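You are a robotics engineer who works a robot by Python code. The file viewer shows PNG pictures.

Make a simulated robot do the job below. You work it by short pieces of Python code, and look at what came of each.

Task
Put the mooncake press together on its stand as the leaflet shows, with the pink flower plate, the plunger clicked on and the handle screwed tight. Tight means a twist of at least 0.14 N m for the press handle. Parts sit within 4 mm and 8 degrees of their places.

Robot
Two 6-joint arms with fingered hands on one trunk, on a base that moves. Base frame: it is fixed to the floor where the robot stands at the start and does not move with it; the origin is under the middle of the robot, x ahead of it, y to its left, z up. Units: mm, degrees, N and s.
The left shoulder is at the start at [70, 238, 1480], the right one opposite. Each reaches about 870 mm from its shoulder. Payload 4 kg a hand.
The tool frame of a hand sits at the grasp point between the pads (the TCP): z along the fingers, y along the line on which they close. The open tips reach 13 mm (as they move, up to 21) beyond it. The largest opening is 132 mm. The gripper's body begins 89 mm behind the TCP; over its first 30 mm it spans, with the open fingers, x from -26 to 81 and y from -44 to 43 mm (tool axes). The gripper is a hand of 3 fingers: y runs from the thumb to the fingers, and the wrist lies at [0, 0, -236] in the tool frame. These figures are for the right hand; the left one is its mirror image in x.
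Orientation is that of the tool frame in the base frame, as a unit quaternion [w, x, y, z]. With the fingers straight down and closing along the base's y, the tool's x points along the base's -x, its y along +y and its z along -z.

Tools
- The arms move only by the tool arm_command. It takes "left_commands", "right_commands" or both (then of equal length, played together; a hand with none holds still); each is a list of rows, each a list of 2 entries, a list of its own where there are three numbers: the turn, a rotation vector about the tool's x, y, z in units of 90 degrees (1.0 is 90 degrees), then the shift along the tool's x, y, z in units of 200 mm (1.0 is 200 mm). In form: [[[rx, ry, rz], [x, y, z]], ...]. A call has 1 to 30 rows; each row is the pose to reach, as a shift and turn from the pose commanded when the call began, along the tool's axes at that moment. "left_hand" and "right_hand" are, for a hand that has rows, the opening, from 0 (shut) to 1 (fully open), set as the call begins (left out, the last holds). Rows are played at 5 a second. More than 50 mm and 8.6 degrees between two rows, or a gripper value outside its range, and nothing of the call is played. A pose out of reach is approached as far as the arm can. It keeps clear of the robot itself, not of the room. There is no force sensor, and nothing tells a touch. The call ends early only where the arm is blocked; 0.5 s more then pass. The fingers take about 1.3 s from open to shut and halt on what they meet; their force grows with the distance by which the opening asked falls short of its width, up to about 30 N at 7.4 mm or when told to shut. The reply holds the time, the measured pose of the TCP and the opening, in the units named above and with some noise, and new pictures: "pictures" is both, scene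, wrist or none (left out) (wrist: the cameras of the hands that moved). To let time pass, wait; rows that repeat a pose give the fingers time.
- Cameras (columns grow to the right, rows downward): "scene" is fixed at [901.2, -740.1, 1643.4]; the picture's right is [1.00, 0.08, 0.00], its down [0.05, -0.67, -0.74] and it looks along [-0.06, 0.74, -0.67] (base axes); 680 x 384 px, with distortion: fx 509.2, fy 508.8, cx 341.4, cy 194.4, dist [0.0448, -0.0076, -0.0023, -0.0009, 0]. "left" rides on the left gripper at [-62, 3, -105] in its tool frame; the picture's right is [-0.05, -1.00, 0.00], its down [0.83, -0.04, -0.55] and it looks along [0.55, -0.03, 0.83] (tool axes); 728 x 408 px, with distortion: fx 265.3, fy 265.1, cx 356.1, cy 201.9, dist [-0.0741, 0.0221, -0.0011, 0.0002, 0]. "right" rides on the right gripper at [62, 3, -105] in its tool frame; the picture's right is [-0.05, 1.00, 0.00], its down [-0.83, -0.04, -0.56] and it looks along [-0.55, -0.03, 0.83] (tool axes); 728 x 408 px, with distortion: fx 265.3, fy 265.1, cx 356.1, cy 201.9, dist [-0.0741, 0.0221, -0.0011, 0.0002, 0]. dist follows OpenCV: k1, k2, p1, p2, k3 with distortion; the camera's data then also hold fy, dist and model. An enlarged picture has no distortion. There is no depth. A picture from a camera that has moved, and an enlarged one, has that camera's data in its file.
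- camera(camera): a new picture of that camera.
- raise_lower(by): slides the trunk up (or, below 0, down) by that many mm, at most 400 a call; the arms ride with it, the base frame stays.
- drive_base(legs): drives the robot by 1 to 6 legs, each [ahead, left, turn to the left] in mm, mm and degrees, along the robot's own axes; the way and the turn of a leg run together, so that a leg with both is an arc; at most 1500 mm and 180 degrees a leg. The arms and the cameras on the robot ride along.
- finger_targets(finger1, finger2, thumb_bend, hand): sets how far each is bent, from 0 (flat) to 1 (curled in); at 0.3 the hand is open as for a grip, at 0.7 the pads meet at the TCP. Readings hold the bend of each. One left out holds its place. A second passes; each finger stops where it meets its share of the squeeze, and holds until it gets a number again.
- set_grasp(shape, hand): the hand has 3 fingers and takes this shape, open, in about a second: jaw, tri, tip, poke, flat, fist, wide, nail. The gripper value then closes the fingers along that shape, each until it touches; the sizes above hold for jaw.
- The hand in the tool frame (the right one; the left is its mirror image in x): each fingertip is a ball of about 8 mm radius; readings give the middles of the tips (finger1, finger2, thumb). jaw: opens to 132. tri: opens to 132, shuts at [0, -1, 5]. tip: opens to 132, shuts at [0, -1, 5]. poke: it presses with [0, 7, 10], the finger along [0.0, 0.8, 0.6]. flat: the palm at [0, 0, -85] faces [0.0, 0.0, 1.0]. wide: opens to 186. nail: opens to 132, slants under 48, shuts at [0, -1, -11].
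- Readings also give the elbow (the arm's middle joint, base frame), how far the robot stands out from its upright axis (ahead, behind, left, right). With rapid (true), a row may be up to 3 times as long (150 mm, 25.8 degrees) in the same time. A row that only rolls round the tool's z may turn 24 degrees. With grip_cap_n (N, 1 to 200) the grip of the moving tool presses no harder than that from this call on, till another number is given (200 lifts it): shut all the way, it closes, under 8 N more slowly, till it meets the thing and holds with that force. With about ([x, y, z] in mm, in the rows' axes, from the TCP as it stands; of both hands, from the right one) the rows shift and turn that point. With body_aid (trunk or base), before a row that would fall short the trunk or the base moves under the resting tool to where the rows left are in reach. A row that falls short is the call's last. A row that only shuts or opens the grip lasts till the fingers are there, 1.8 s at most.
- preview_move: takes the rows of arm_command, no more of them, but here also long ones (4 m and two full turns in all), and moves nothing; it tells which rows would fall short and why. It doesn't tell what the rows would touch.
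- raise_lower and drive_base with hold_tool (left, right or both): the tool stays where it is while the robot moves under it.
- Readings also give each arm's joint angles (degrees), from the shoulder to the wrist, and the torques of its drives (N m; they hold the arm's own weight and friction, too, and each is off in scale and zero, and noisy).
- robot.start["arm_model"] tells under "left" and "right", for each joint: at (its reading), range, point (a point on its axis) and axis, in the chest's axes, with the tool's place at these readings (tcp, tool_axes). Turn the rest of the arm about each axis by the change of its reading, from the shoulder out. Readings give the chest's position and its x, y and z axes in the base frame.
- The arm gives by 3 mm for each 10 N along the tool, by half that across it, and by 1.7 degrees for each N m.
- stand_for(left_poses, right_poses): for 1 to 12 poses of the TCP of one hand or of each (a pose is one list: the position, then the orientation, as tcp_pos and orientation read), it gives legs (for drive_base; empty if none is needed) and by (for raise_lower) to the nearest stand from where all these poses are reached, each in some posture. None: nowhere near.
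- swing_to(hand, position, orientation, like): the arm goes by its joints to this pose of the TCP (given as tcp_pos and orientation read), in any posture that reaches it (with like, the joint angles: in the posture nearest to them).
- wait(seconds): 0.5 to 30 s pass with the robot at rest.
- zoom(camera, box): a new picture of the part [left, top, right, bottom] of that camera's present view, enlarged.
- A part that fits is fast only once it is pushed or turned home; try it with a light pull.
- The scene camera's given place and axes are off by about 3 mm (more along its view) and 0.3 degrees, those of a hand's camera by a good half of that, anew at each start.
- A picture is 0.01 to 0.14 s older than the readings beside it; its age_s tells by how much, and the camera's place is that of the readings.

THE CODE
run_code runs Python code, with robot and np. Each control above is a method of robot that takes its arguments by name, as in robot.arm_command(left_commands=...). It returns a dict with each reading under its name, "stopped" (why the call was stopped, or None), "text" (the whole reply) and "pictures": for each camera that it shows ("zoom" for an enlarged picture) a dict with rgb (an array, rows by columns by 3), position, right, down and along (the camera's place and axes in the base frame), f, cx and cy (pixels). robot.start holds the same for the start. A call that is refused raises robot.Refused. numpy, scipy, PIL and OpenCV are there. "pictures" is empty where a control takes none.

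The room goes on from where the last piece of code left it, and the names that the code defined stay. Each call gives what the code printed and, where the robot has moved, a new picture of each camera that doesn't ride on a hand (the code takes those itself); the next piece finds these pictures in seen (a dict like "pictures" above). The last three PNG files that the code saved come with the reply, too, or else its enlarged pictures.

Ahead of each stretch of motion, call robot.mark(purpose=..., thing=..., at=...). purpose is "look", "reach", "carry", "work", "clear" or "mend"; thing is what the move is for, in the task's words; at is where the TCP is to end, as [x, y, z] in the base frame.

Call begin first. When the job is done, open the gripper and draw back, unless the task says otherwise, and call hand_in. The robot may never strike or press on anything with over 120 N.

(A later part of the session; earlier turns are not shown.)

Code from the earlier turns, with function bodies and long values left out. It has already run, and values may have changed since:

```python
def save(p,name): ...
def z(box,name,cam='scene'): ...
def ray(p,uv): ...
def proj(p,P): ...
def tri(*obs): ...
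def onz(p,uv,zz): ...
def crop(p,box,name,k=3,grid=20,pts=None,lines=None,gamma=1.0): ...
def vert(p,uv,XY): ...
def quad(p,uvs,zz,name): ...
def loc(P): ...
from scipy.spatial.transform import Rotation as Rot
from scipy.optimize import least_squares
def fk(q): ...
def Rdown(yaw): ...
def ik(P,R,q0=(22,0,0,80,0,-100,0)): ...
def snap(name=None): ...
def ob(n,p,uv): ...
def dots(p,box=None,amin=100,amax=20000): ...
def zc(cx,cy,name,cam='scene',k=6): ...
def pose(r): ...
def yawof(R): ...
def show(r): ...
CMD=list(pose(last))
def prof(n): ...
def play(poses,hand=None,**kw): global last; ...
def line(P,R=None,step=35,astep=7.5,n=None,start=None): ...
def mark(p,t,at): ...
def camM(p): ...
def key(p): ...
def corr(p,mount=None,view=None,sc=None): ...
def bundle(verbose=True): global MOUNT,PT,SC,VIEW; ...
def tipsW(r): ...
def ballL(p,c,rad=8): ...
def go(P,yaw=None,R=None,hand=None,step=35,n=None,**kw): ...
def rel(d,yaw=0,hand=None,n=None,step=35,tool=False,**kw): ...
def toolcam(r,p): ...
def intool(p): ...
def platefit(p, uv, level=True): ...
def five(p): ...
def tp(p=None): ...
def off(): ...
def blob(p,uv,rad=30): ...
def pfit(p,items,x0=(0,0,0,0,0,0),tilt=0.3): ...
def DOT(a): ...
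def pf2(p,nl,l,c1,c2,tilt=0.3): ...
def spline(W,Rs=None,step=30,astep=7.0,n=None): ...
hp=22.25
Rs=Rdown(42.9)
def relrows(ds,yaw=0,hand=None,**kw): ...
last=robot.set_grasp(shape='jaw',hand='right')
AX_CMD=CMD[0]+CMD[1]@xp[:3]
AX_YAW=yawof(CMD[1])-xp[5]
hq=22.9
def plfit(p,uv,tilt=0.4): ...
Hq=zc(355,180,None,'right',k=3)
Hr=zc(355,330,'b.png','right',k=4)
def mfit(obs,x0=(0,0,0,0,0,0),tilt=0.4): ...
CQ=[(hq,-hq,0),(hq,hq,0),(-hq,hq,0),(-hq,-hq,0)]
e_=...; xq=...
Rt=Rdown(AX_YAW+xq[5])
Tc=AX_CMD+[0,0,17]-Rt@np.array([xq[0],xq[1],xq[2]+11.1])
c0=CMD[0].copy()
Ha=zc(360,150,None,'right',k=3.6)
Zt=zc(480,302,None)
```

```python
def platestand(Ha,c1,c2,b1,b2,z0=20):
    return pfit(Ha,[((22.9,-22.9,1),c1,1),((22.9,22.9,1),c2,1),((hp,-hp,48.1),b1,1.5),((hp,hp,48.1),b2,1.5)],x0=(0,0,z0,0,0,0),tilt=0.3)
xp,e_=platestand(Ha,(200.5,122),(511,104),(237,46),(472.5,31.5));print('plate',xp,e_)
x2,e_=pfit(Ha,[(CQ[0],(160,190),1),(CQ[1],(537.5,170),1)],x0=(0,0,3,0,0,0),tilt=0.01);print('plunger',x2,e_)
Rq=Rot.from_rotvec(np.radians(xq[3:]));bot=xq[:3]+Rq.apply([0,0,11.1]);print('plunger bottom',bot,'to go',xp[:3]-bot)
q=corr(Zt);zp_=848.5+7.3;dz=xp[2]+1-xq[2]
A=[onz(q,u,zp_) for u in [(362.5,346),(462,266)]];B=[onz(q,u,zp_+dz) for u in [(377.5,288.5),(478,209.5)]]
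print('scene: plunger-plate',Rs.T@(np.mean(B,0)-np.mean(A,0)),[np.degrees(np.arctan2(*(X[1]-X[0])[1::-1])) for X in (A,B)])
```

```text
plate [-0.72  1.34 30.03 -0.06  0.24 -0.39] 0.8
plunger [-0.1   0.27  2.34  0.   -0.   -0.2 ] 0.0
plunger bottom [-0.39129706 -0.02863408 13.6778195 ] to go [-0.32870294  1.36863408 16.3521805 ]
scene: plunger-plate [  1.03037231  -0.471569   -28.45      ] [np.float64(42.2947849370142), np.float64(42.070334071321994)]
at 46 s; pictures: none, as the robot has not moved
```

```python
mark('carry','plunger',tp()[0]+[0,0,-10])
relrows([[-0.6,1.0,2],[-0.6,1.0,5],[-0.6,1.0,8],[-0.6,1.0,10]],yaw=0.2)
def look2(zc_y=150):
    global Ha,Zt
    Ha=zc(360,zc_y,None,'right',k=3.6)
    crop(Ha,(0,0,728,408),'a.png',k=1.5,grid=25,gamma=0.8)
    Zt=zc(480,308,None)
    crop(Zt,(230,100,520,350),'b.png',k=4,grid=10,gamma=0.8)
look2()
```

```text
t 47.7 tcp [1119.5 -168.2  878.7] yaw 42.61 zaxis [ 0.0029 -0.0034 -1.    ] gap 42.5 stopped None
  tips [[11.8, 28.4, 5.3], [-11.9, 29.1, 4.2], [-0.2, -28.9, 4.0]] bend [0.57, 0.58, 0.57]
  q [24.9, 22.9, 0.0, 63.3, 20.5, -89.8, -10.6] tau [8.06, 4.66, -0.09, 7.86, 0.03, -0.06, 0.05]
at 48 s; pictures: scene, a.png, b.png
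```

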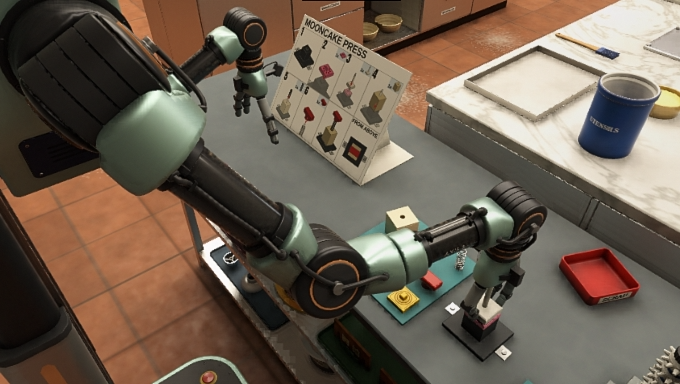

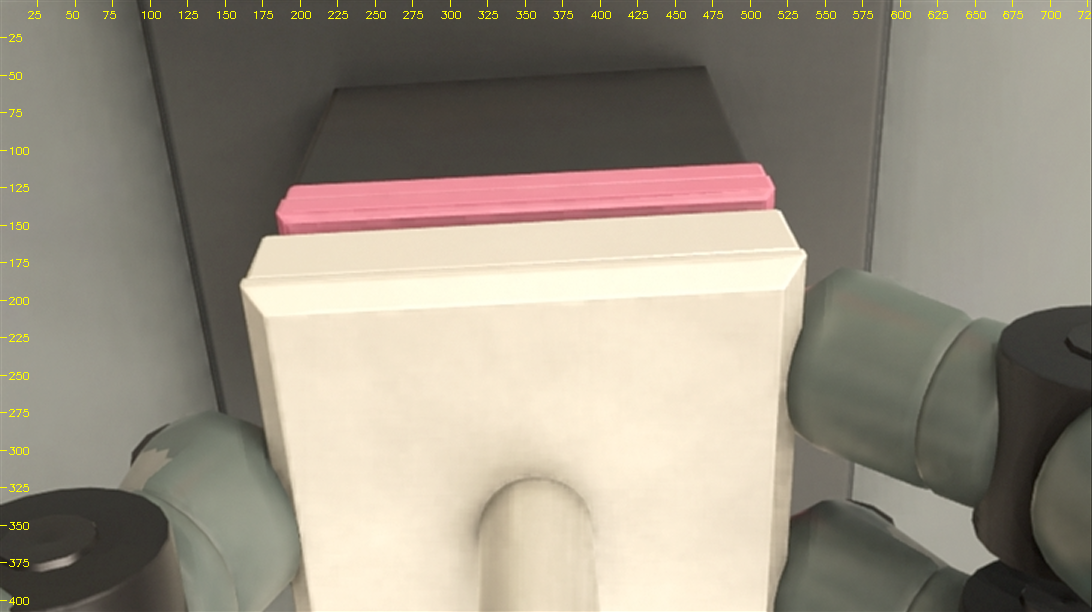

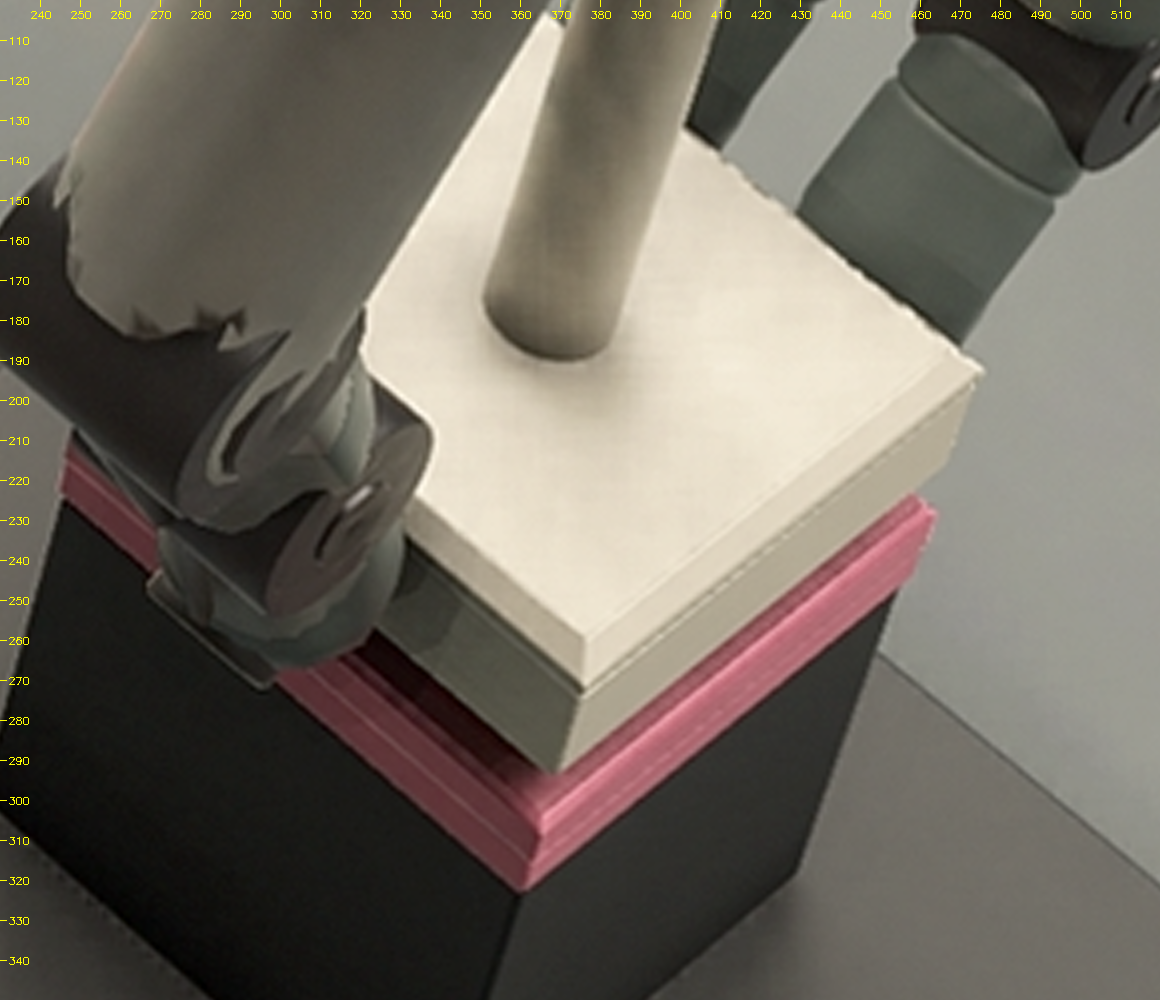

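```python
xp,e_=platestand(Ha,(183.5,143),(516.5,125),(223,58),(470.5,44));print('plate',xp,e_,'to go',xp[:3]-bot)
mark('work','plunger',tp()[0]+[0,0,-6.5])
relrows([[0,0,2],[0,0,4.5],[0,0,7],[0,0,9]],hand=0.0,grip_cap_n=25)
look2()
```

```text
plate [-0.3   0.36 19.31  0.38  0.24 -0.06] 1.3 to go [0.09129706 0.38863408 5.6321805 ]
t 48.8 tcp [1120.4 -169.5  873.6] yaw 42.61 zaxis [ 0.0037 -0.0016 -1.    ] gap 41.3 stopped None
  tips [[11.6, 28.2, 5.3], [-11.9, 27.8, 4.9], [-0.2, -28.9, 4.0]] bend [0.58, 0.58, 0.58]
  q [25.3, 22.7, 0.0, 61.5, 20.3, -88.4, -11.2] tau [7.33, 3.9, 0.06, 5.57, 0.03, 0.34, -0.06]
at 49 s; pictures: scene, a.png, b.png
```

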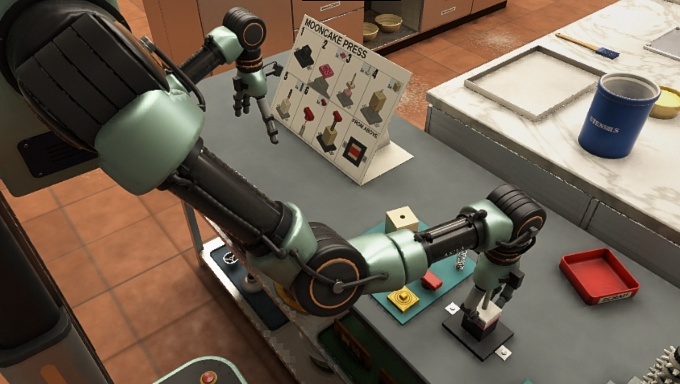

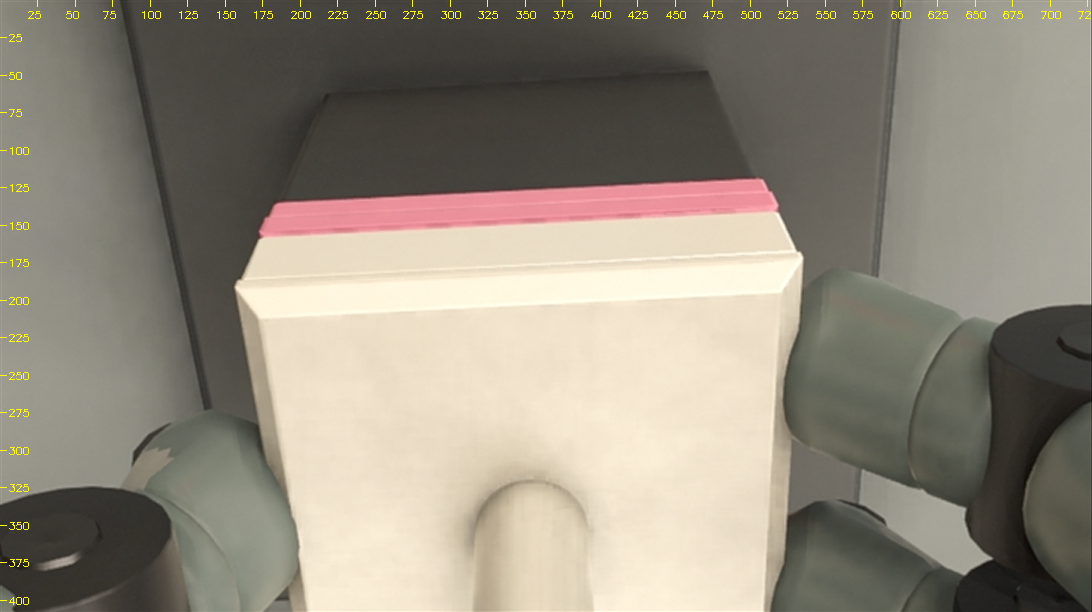

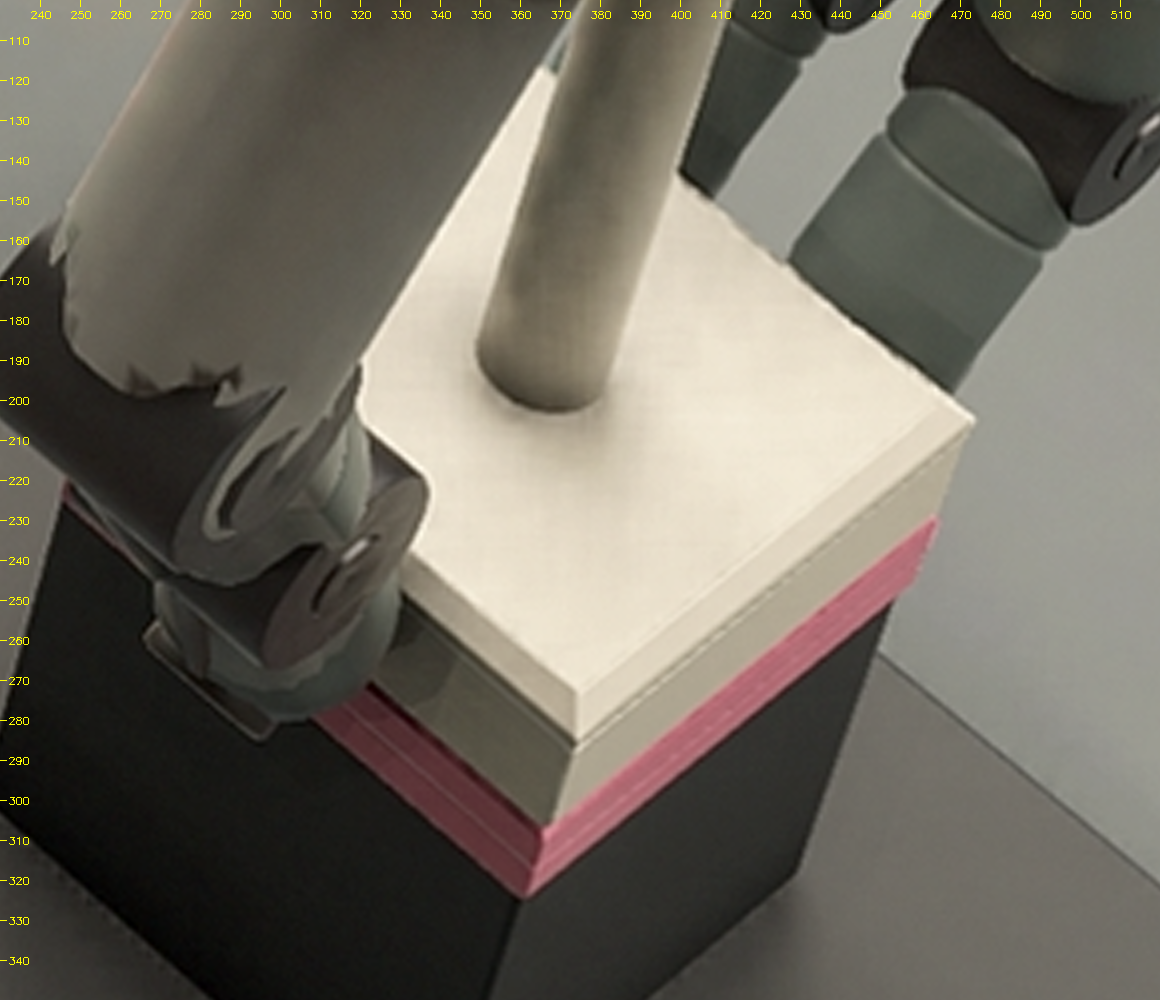

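```python
Ha0,Zt0=Ha,Zt
xp,e_=platestand(Ha,(172.5,155),(519,137.5),(217,62),(471.5,46.5));print('plate',xp,e_)
mark('work','plunger',tp()[0]+[0,0,-1])
relrows([[0,0,2],[0,0,4.5]])
look2()
```

```text
plate [ 0.05 -0.21 13.66  0.26  0.66  0.  ] 2.2
t 49.4 tcp [1121.2 -168.7  872.8] yaw 42.87 zaxis [ 0.0053  0.0021 -1.    ] gap 41.3 stopped None
  tips [[11.6, 28.2, 5.3], [-11.9, 27.8, 4.9], [-0.2, -28.9, 4.0]] bend [0.58, 0.58, 0.58]
  q [25.6, 22.7, 0.0, 60.8, 20.3, -88.0, -11.5] tau [4.79, 2.91, 0.04, 3.15, 0.44, 0.17, -0.01]
at 49 s; pictures: scene, a.png, b.png
```

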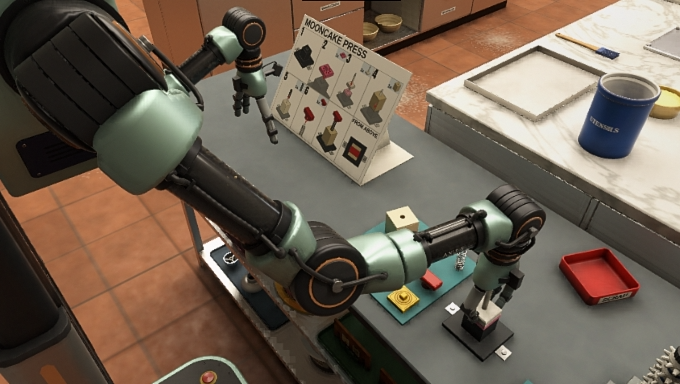

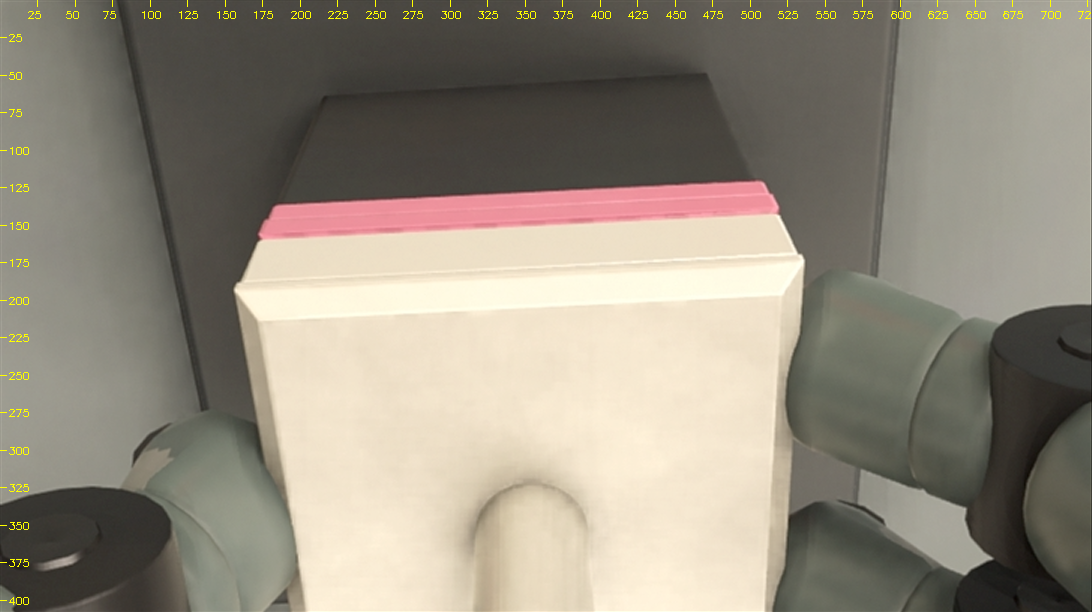

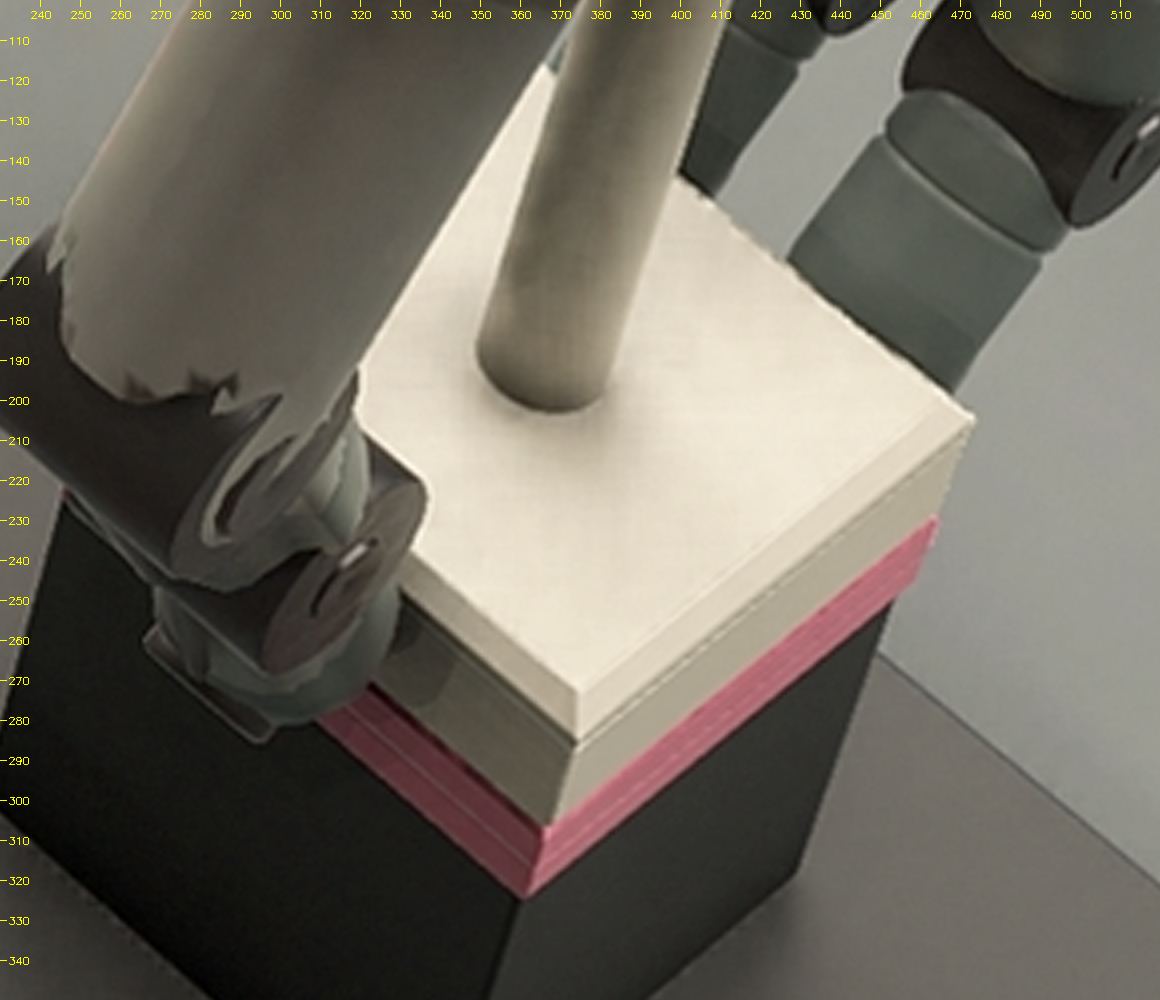

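```python
mark('work','plunger',tp()[0]+[0,0,2.5])
relrows([[0,0,-4],[0,0,-7.5],[0,0,-9.8]])
look2()
```

```text
t 50.2 tcp [1118.9 -168.5  873.5] yaw 42.87 zaxis [-0.0026 -0.001  -1.    ] gap 41.2 stopped None
  tips [[11.6, 28.2, 5.3], [-11.9, 27.8, 4.9], [-0.2, -28.9, 4.0]] bend [0.58, 0.58, 0.58]
  q [25.2, 22.8, 0.0, 62.0, 20.6, -89.2, -11.1] tau [8.47, 5.94, 0.24, 7.41, 0.08, -0.28, 0.08]
at 50 s; pictures: scene, a.png, b.png
```

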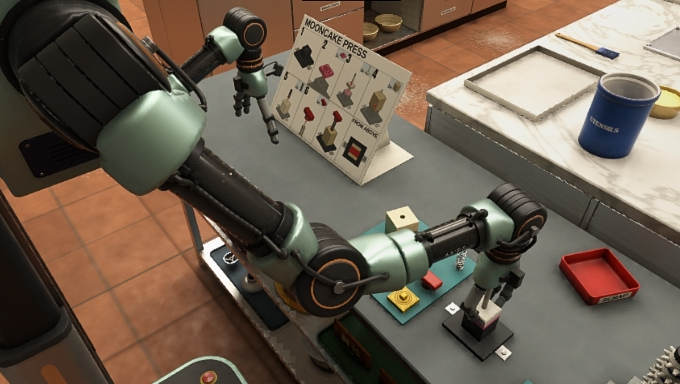

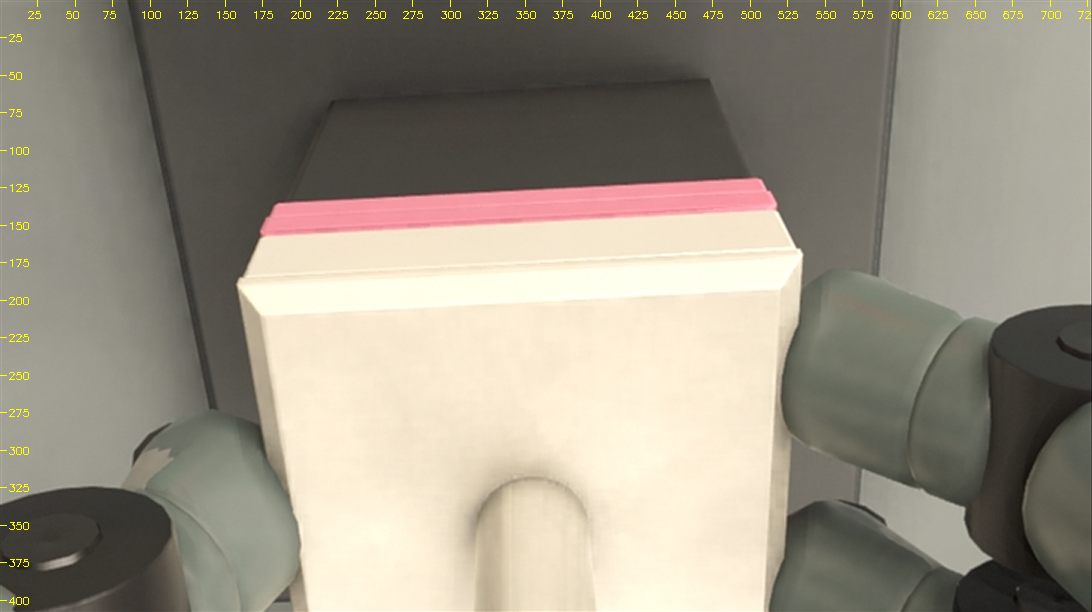

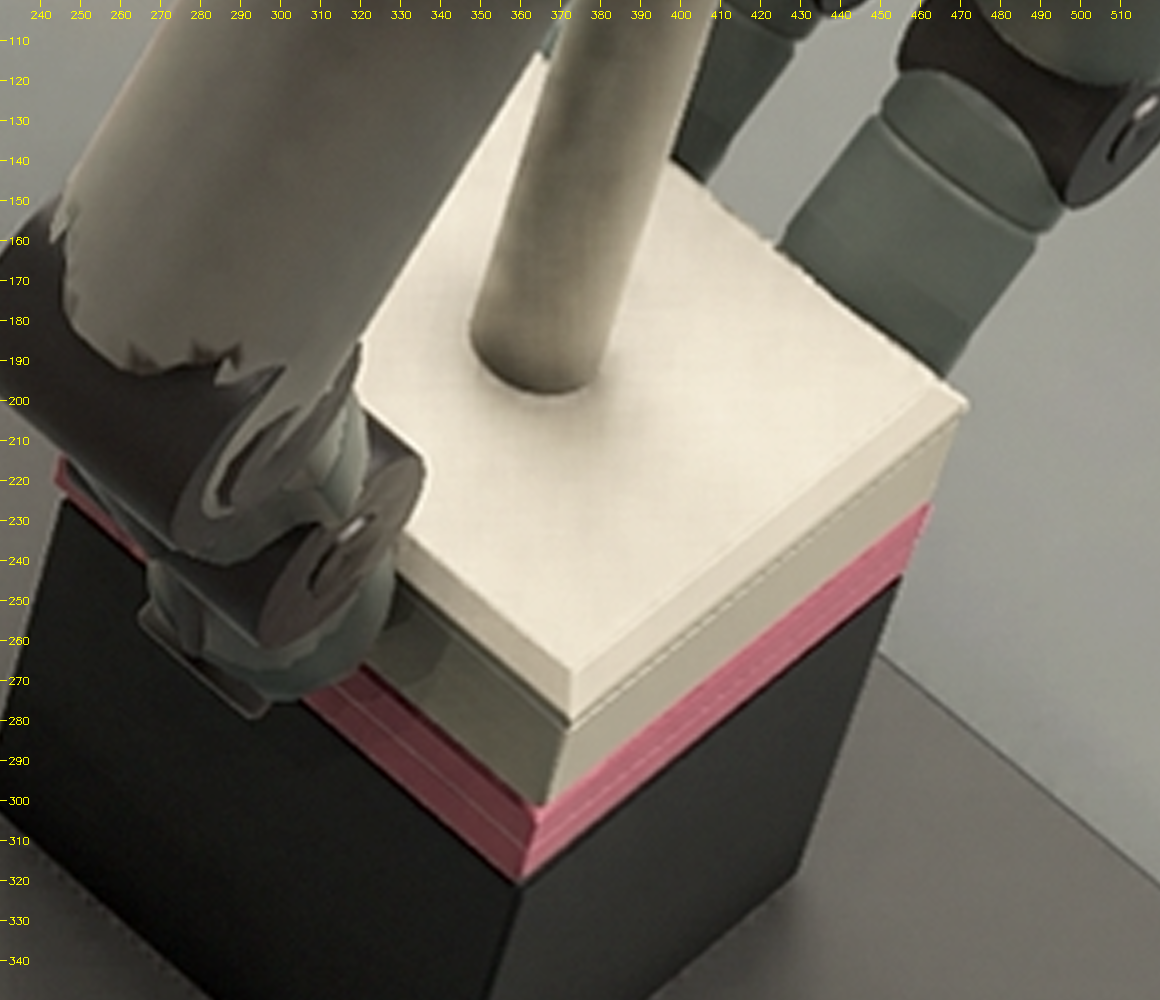

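```python
mark('carry','plunger',tp()[0]+[0,0,-1.5])
relrows([[0,0,1.5],[0,0,3.0]])
Zs1=zc(480,308,None)
SLc=np.mean([PT['sl'+k] for k in ('NL','NR','FR','FL')],0);print(SLc)
mark('clear','plunger',tp()[0]+[0,0,0])
play([tuple(CMD)],hand=76/132,grip_cap_n=15)
Ha=zc(360,185,None,'right',k=2.6);crop(Ha,(0,0,728,408),'a.png',k=1.5,grid=25,gamma=0.8)
Zt=zc(482,300,None,k=5);save(Zt,'b.png')
```

```text
t 50.8 tcp [1120.8 -169.7  873.7] yaw 42.87 zaxis [-0.0026 -0.001  -1.    ] gap 41.2 stopped None
  tips [[11.6, 28.2, 5.3], [-11.9, 27.8, 4.9], [-0.2, -28.9, 4.0]] bend [0.58, 0.58, 0.58]
  q [25.4, 22.7, 0.0, 61.5, 20.5, -88.9, -11.2] tau [8.48, 4.83, 0.34, 6.36, -0.06, 0.02, -0.09]
[976.39322565  59.13301171 865.7898309 ]
t 52.2 tcp [1118.8 -168.6  871.5] yaw 42.87 zaxis [-0.0026 -0.001  -1.    ] gap 74.7 stopped None
  tips [[12.3, 46.1, 5.2], [-12.1, 45.7, 4.8], [0.2, -46.0, 4.2]] bend [0.47, 0.47, 0.48]
  q [25.4, 22.7, 0.0, 61.4, 20.4, -88.8, -11.2] tau [8.97, 5.28, 0.25, 6.82, 0.03, -0.17, 0.0]
at 52 s; pictures: scene, a.png, b.png
```

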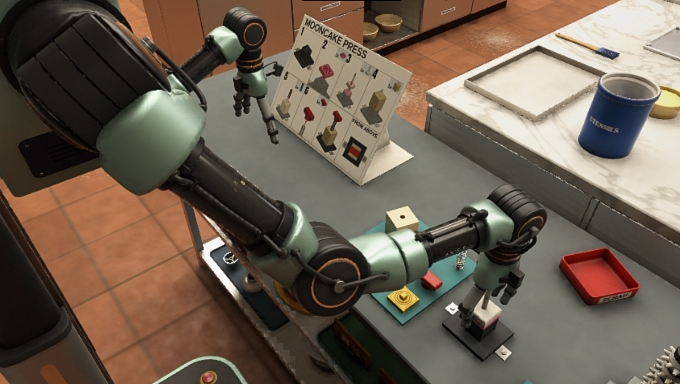

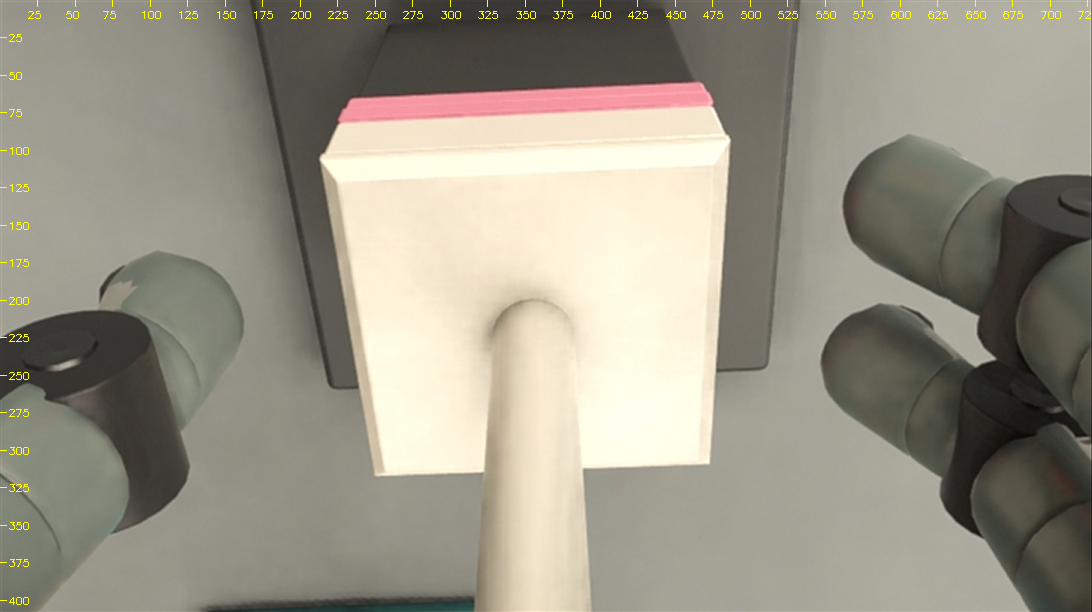

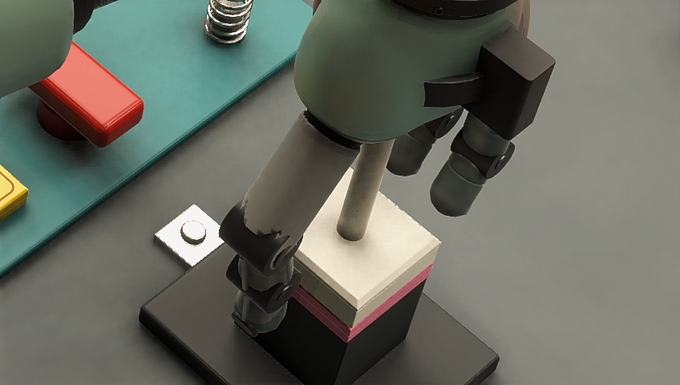

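```python
xq2,e_=plfit(Ha,[(213,106),(486.5,92.5),(472.5,308.5),(249.5,317)]);print('plunger',xq2,e_)
Hr=zc(355,330,'b.png','right',k=4)
Hr_seat=Hr;xq_seat=xq2
AX2=CMD[0]+CMD[1]@xq2[:3];print('axis cmd',AX2,AX_CMD,yawof(CMD[1])-xq2[5])
o=np.array([-1,0,0.5]);T=np.array([SLc[0],SLc[1],886])
mark('reach','sleeve',T)
c0=CMD[0].copy()
play(spline([c0+CMD[1]@[6,0,-32],c0+CMD[1]@[80,0,-36],T-o+[25,-35,20],T-o],Rdown(26.5),step=30))
v=snap('v.png')
Hq=zc(355,175,None,'right',k=2.6)
crop(Hq,(0,0,728,408),'a.png',k=1.5,grid=25);
```

```text
plunger [-0.29 -0.4   1.62  0.05 -0.02  0.16] 0.4
axis cmd [1121.09463459 -168.86302439  869.06727549] [1120.32052952 -168.70591675  856.70727549] 42.85999999999999
t 55.8 tcp [975.4  59.  886.1] yaw 26.81 zaxis [-0.0021 -0.0034 -1.    ] gap 74.9 stopped None
  tips [[12.3, 46.1, 5.2], [-12.1, 45.7, 4.8], [0.2, -46.0, 4.2]] bend [0.47, 0.47, 0.48]
  q [31.8, -8.3, 0.0, 59.1, -7.1, -91.3, 19.7] tau [10.47, -1.63, 0.24, 7.07, 0.13, -0.02, 0.02]
at 56 s; pictures: scene, b.png, v.png, a.png
```

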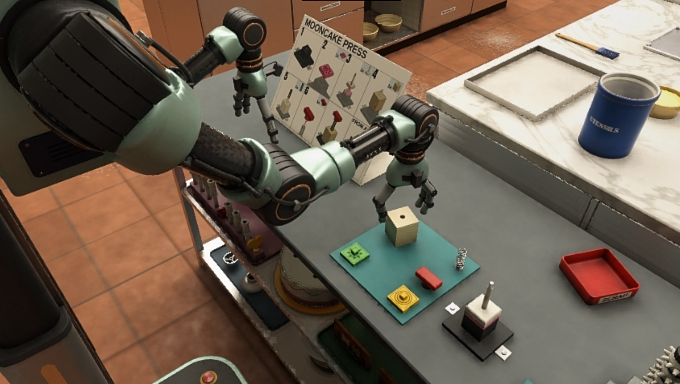

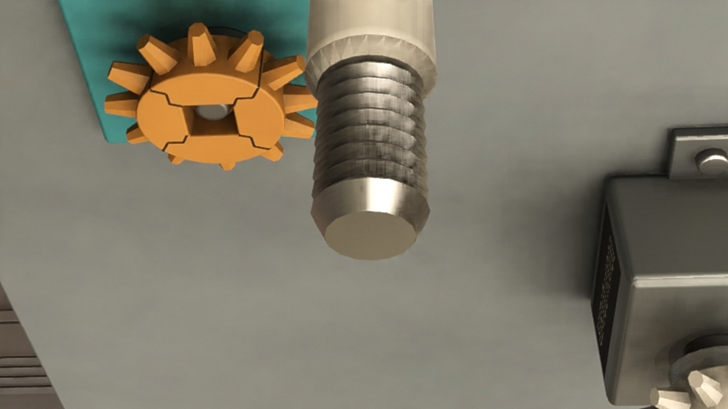

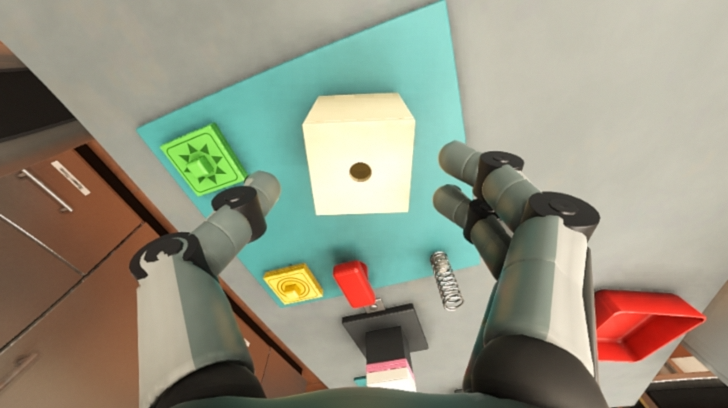

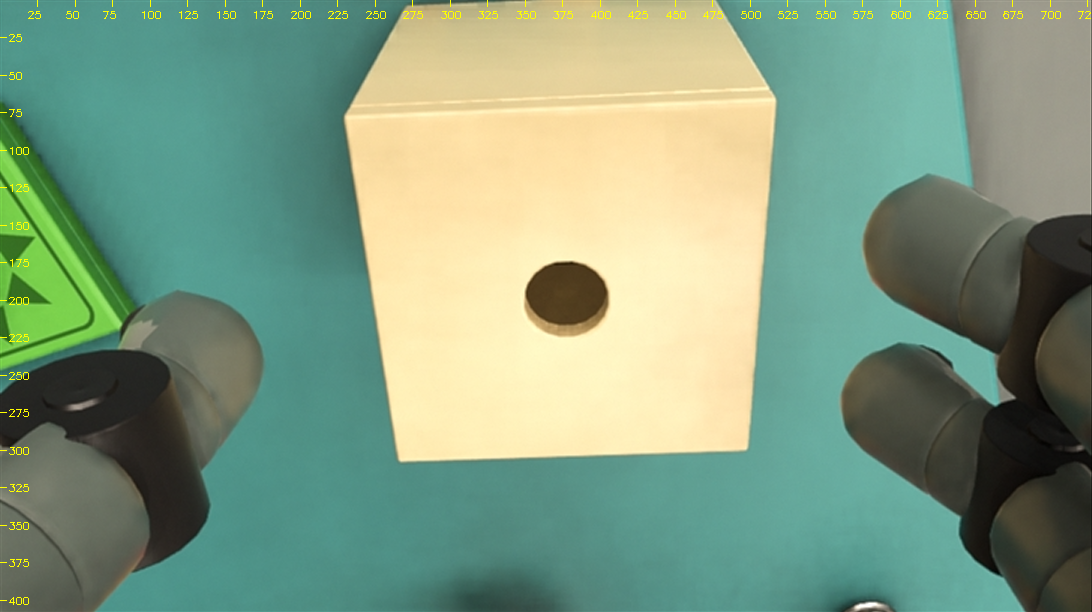

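```python
print([np.linalg.norm(PT['sl'+a]-PT['sl'+b]).round(1) for a,b in [('NL','FL'),('FL','FR'),('FR','NR'),('NR','NL')]])
hs=26.5
CS=[(hs,-hs,0),(hs,hs,0),(-hs,hs,0),(-hs,-hs,0)]
xs,e_=pfit(Hq,[(m,u,1) for m,u in zip(CS,[(229.5,78),(517,66),(498,300),(265,308)])],x0=(0,0,20,0,0,0),tilt=0.4);print(xs,e_)
print('rod top in tool',onz(intool(Hr_seat),(370.5,235),xq_seat[2]-73.3), vert(intool(Hr_seat),(370.5,235),xq_seat[:3])-xq_seat[2])
d=np.array([xs[0],xs[1]+0.3,xs[2]+8])
mark('reach','sleeve',tp()[0]+CMD[1]@d)
Rn=Rdown(yawof(CMD[1])-xs[5])
play([(CMD[0]+CMD[1]@np.array([d[0],d[1],dz]),Rn) for dz in (6,15,d[2]-5,d[2])],hand=66/132)
Hq=zc(355,180,None,'right',k=2.1)
crop(Hq,(0,0,728,408),'a.png',k=1.5,grid=25);
```

```text
[np.float64(53.3), np.float64(53.5), np.float64(53.1), np.float64(53.0)]
[ 0.15  1.43 17.8   0.02  0.05  0.58] 0.3
rod top in tool [  1.37444276  -0.52291053 -71.68      ] -72.39996467443953
t 57.1 tcp [976.4  61.9 859.7] yaw 25.73 zaxis [-0.0049 -0.004  -1.    ] gap 65.2 stopped None
  tips [[11.7, 41.7, 5.1], [-11.7, 40.9, 4.4], [0.4, -41.9, 4.0]] bend [0.5, 0.5, 0.5]
  q [33.3, -7.9, 0.0, 52.3, -6.7, -86.0, 21.2] tau [9.85, -2.18, 0.65, 7.53, 0.0, -0.18, 0.11]
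at 57 s; pictures: scene, a.png
```

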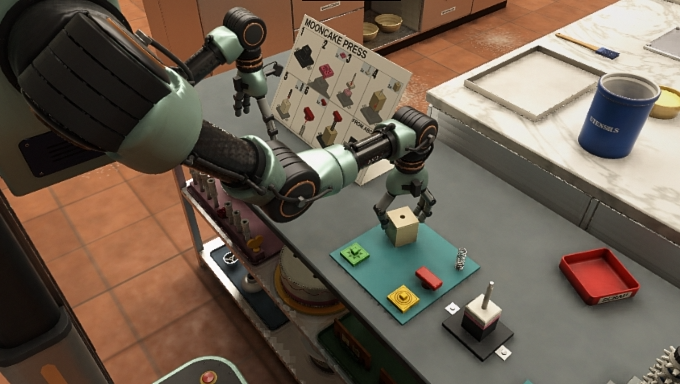

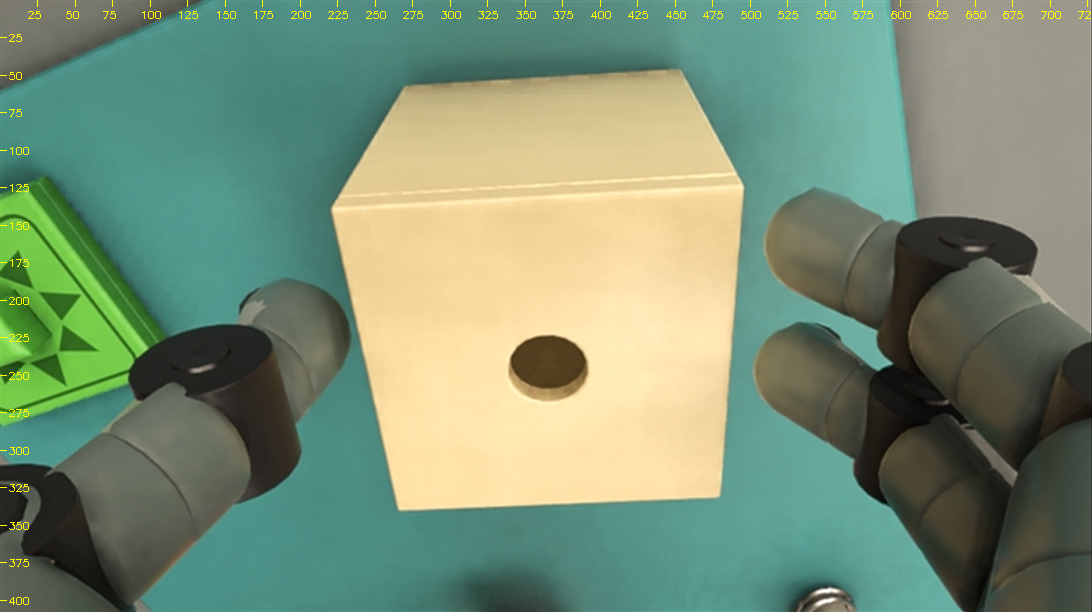

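```python
xs,e_=pfit(Hq,[(m,u,1) for m,u in zip(CS,[(220.5,139),(495.5,124),(480,331),(264.5,340.5)])],x0=(0,0,-8,0,0,0),tilt=0.4);print(xs,e_)
q=intool(Hq);Rq=Rot.from_rotvec(np.radians(xs[3:]))
HS=np.mean([vert(q,u,Rq.apply(c)+xs[:3])-xs[2] for u,c in [((269,57),CS[0]),((454,46),CS[1])]]);print('sleeve height',HS)
mark('reach','sleeve',tp()[0])
play([tuple(CMD)],hand=0.0,grip_cap_n=12)
if last['right_finger_gap']>52: play([tuple(CMD)]*2)
mark('carry','sleeve',tp()[0]+[0,0,24])
play([(CMD[0]+[0,0,d],CMD[1]) for d in (3,9,17,24)])
Hq=zc(355,180,None,'right',k=2.1)
crop(Hq,(0,0,728,408),'a.png',k=1.5,grid=25);
```

```text
[-0.45 -1.05 -7.08 -0.    0.1  -0.37] 0.6
sleeve height 62.03107794833713
t 58.4 tcp [976.2  62.1 859.7] yaw 25.73 zaxis [-0.0049 -0.004  -1.    ] gap 49.3 stopped None
  tips [[12.1, 33.0, 5.0], [-11.8, 32.8, 4.6], [-0.2, -33.1, 3.3]] bend [0.55, 0.55, 0.55]
  q [33.3, -7.9, 0.0, 52.3, -6.7, -86.0, 21.2] tau [10.29, -1.75, 0.34, 7.66, 0.02, -0.2, -0.05]
t 59.7 tcp [977.7  59.3 884. ] yaw 25.73 zaxis [-0.0049 -0.004  -1.    ] gap 48.8 stopped None
  tips [[12.1, 33.0, 5.0], [-11.8, 32.8, 4.6], [-0.2, -33.1, 3.3]] bend [0.55, 0.55, 0.55]
  q [32.1, -8.1, 0.0, 58.6, -6.9, -91.1, 20.6] tau [10.56, -1.94, 0.0, 7.88, 0.19, -0.21, -0.03]
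at 60 s; pictures: scene, a.png
```

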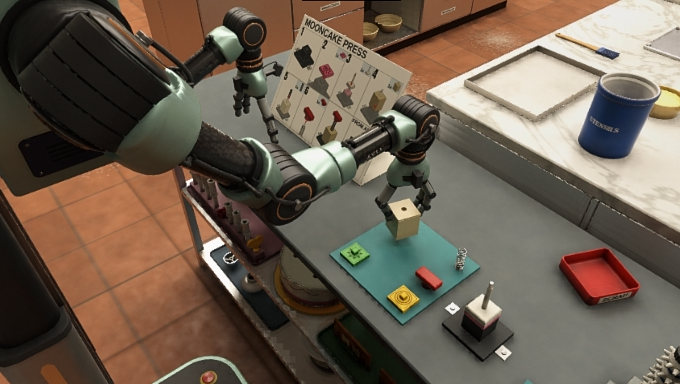

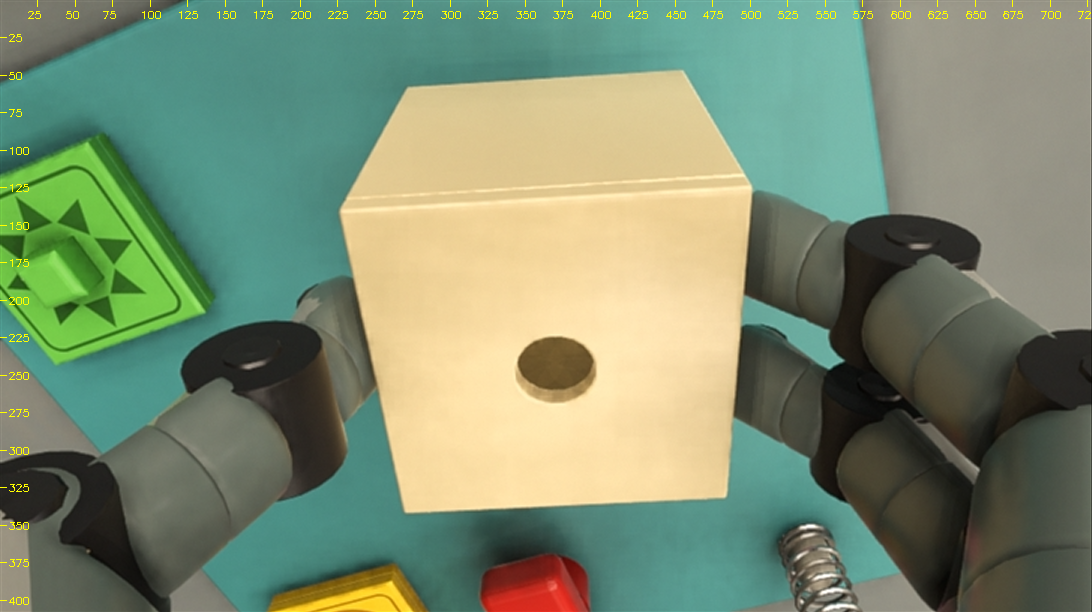

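```python
CSB=CS+[(hs,-hs,HS),(hs,hs,HS)]
xs,e_=pfit(Hq,[(m,u,1) for m,u in zip(CSB,[(226,140),(501,124.5),(484,331.5),(269,342),(271,58),(455.5,46.5)])],x0=(0,0,-8,0,0,0),tilt=3);print(xs,e_)
Rt=Rdown(42.8+xs[5])@Rot.from_rotvec(np.radians([-xs[3],-xs[4],0])).as_matrix()
AX=(AX2+AX_CMD)/2
Tc=np.array([AX[0],AX[1],941.5+8])-Rt@xs[:3];print(Tc)
c0=CMD[0].copy()
up=spline([c0+[0,0,80],[1040,-50,1012],[Tc[0],Tc[1],1012],[Tc[0],Tc[1],1000]],Rt,step=30)
rows=up+[(np.array([Tc[0],Tc[1],zz]),Rt) for zz in (987,970,955,Tc[2]+4,Tc[2])]
for P_,R_ in rows: print(P_.round(0),round(np.linalg.norm(P_[:2]-Tc[:2])),end='; ')
P0,R0=CMD
pv=robot.preview_move(right_commands=[[ (Rot.from_matrix(R0.T@R).as_rotvec(degrees=True)/90).tolist(), (R0.T@(P-P0)/200).tolist()] for P,R in rows]);print(pv['text'])
```

```text
[-0.61  0.03 -7.28  0.27  0.15 -0.38] 0.5
[1120.31214011 -168.34532033  942.21836744]
[979.  60. 899.] 268; [981.  56. 924.] 264; [987.  46. 951.] 252; [996.  28. 973.] 232; [1009.    6.  988.] 207; [1023.  -19.  997.] 178; [1038.  -44. 1004.] 150; [1053.  -69. 1009.] 120; [1070.  -93. 1012.] 90; [1086. -118. 1012.] 61; [1103. -143. 1011.] 31; [1115. -161. 1007.] 9; [1120. -168. 1000.] 0; [1120. -168.  987.] 0; [1120. -168.  970.] 0; [1120. -168.  955.] 0; [1120. -168.  946.] 0; [1120. -168.  942.] 0; every row is in reach
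right fingertips at the last pose, as now bent (base frame): [[1135.0, -138.0, 939.0], [1151.0, -155.0, 939.0], [1094.0, -191.0, 939.0]]
at 60 s; pictures: scene
```

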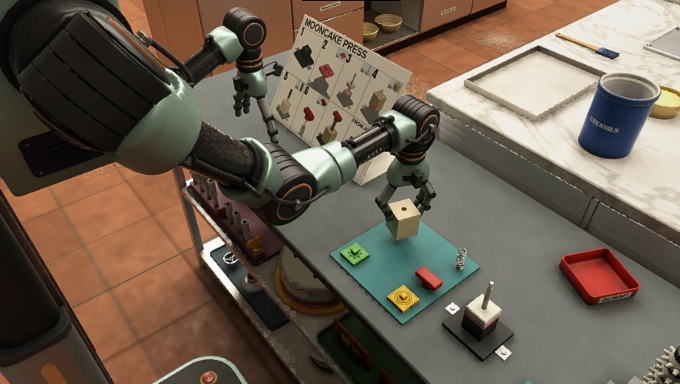

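```python
mark('carry','sleeve',Tc)
play(rows)
Hq=zc(355,180,None,'right',k=2.1)
Ha=zc(360,115,None,'right',k=4.5)
crop(Ha,(0,0,728,408),'a.png',k=1.5,grid=25,gamma=0.9)
crop(Hq,(0,0,728,408),'b.png',k=1.5,grid=25)
Zt=zc(482,292,None,k=4.5);crop(Zt,(200,30,500,370),'c.png',k=3,grid=10,gamma=0.8);
```

```text
t 64.2 tcp [1117.8 -169.2  943.6] yaw 42.61 zaxis [ 4.5e-03  2.0e-04 -1.0e+00] gap 49.0 stopped None
  tips [[12.0, 31.6, 5.0], [-11.8, 32.8, 4.6], [-0.2, -33.1, 3.3]] bend [0.55, 0.55, 0.55]
  q [24.6, 26.0, 0.0, 74.6, 23.7, -100.3, -7.2] tau [8.55, 5.41, 0.25, 7.64, 0.0, -0.26, 0.08]
at 64 s; pictures: scene, a.png, b.png, c.png
```

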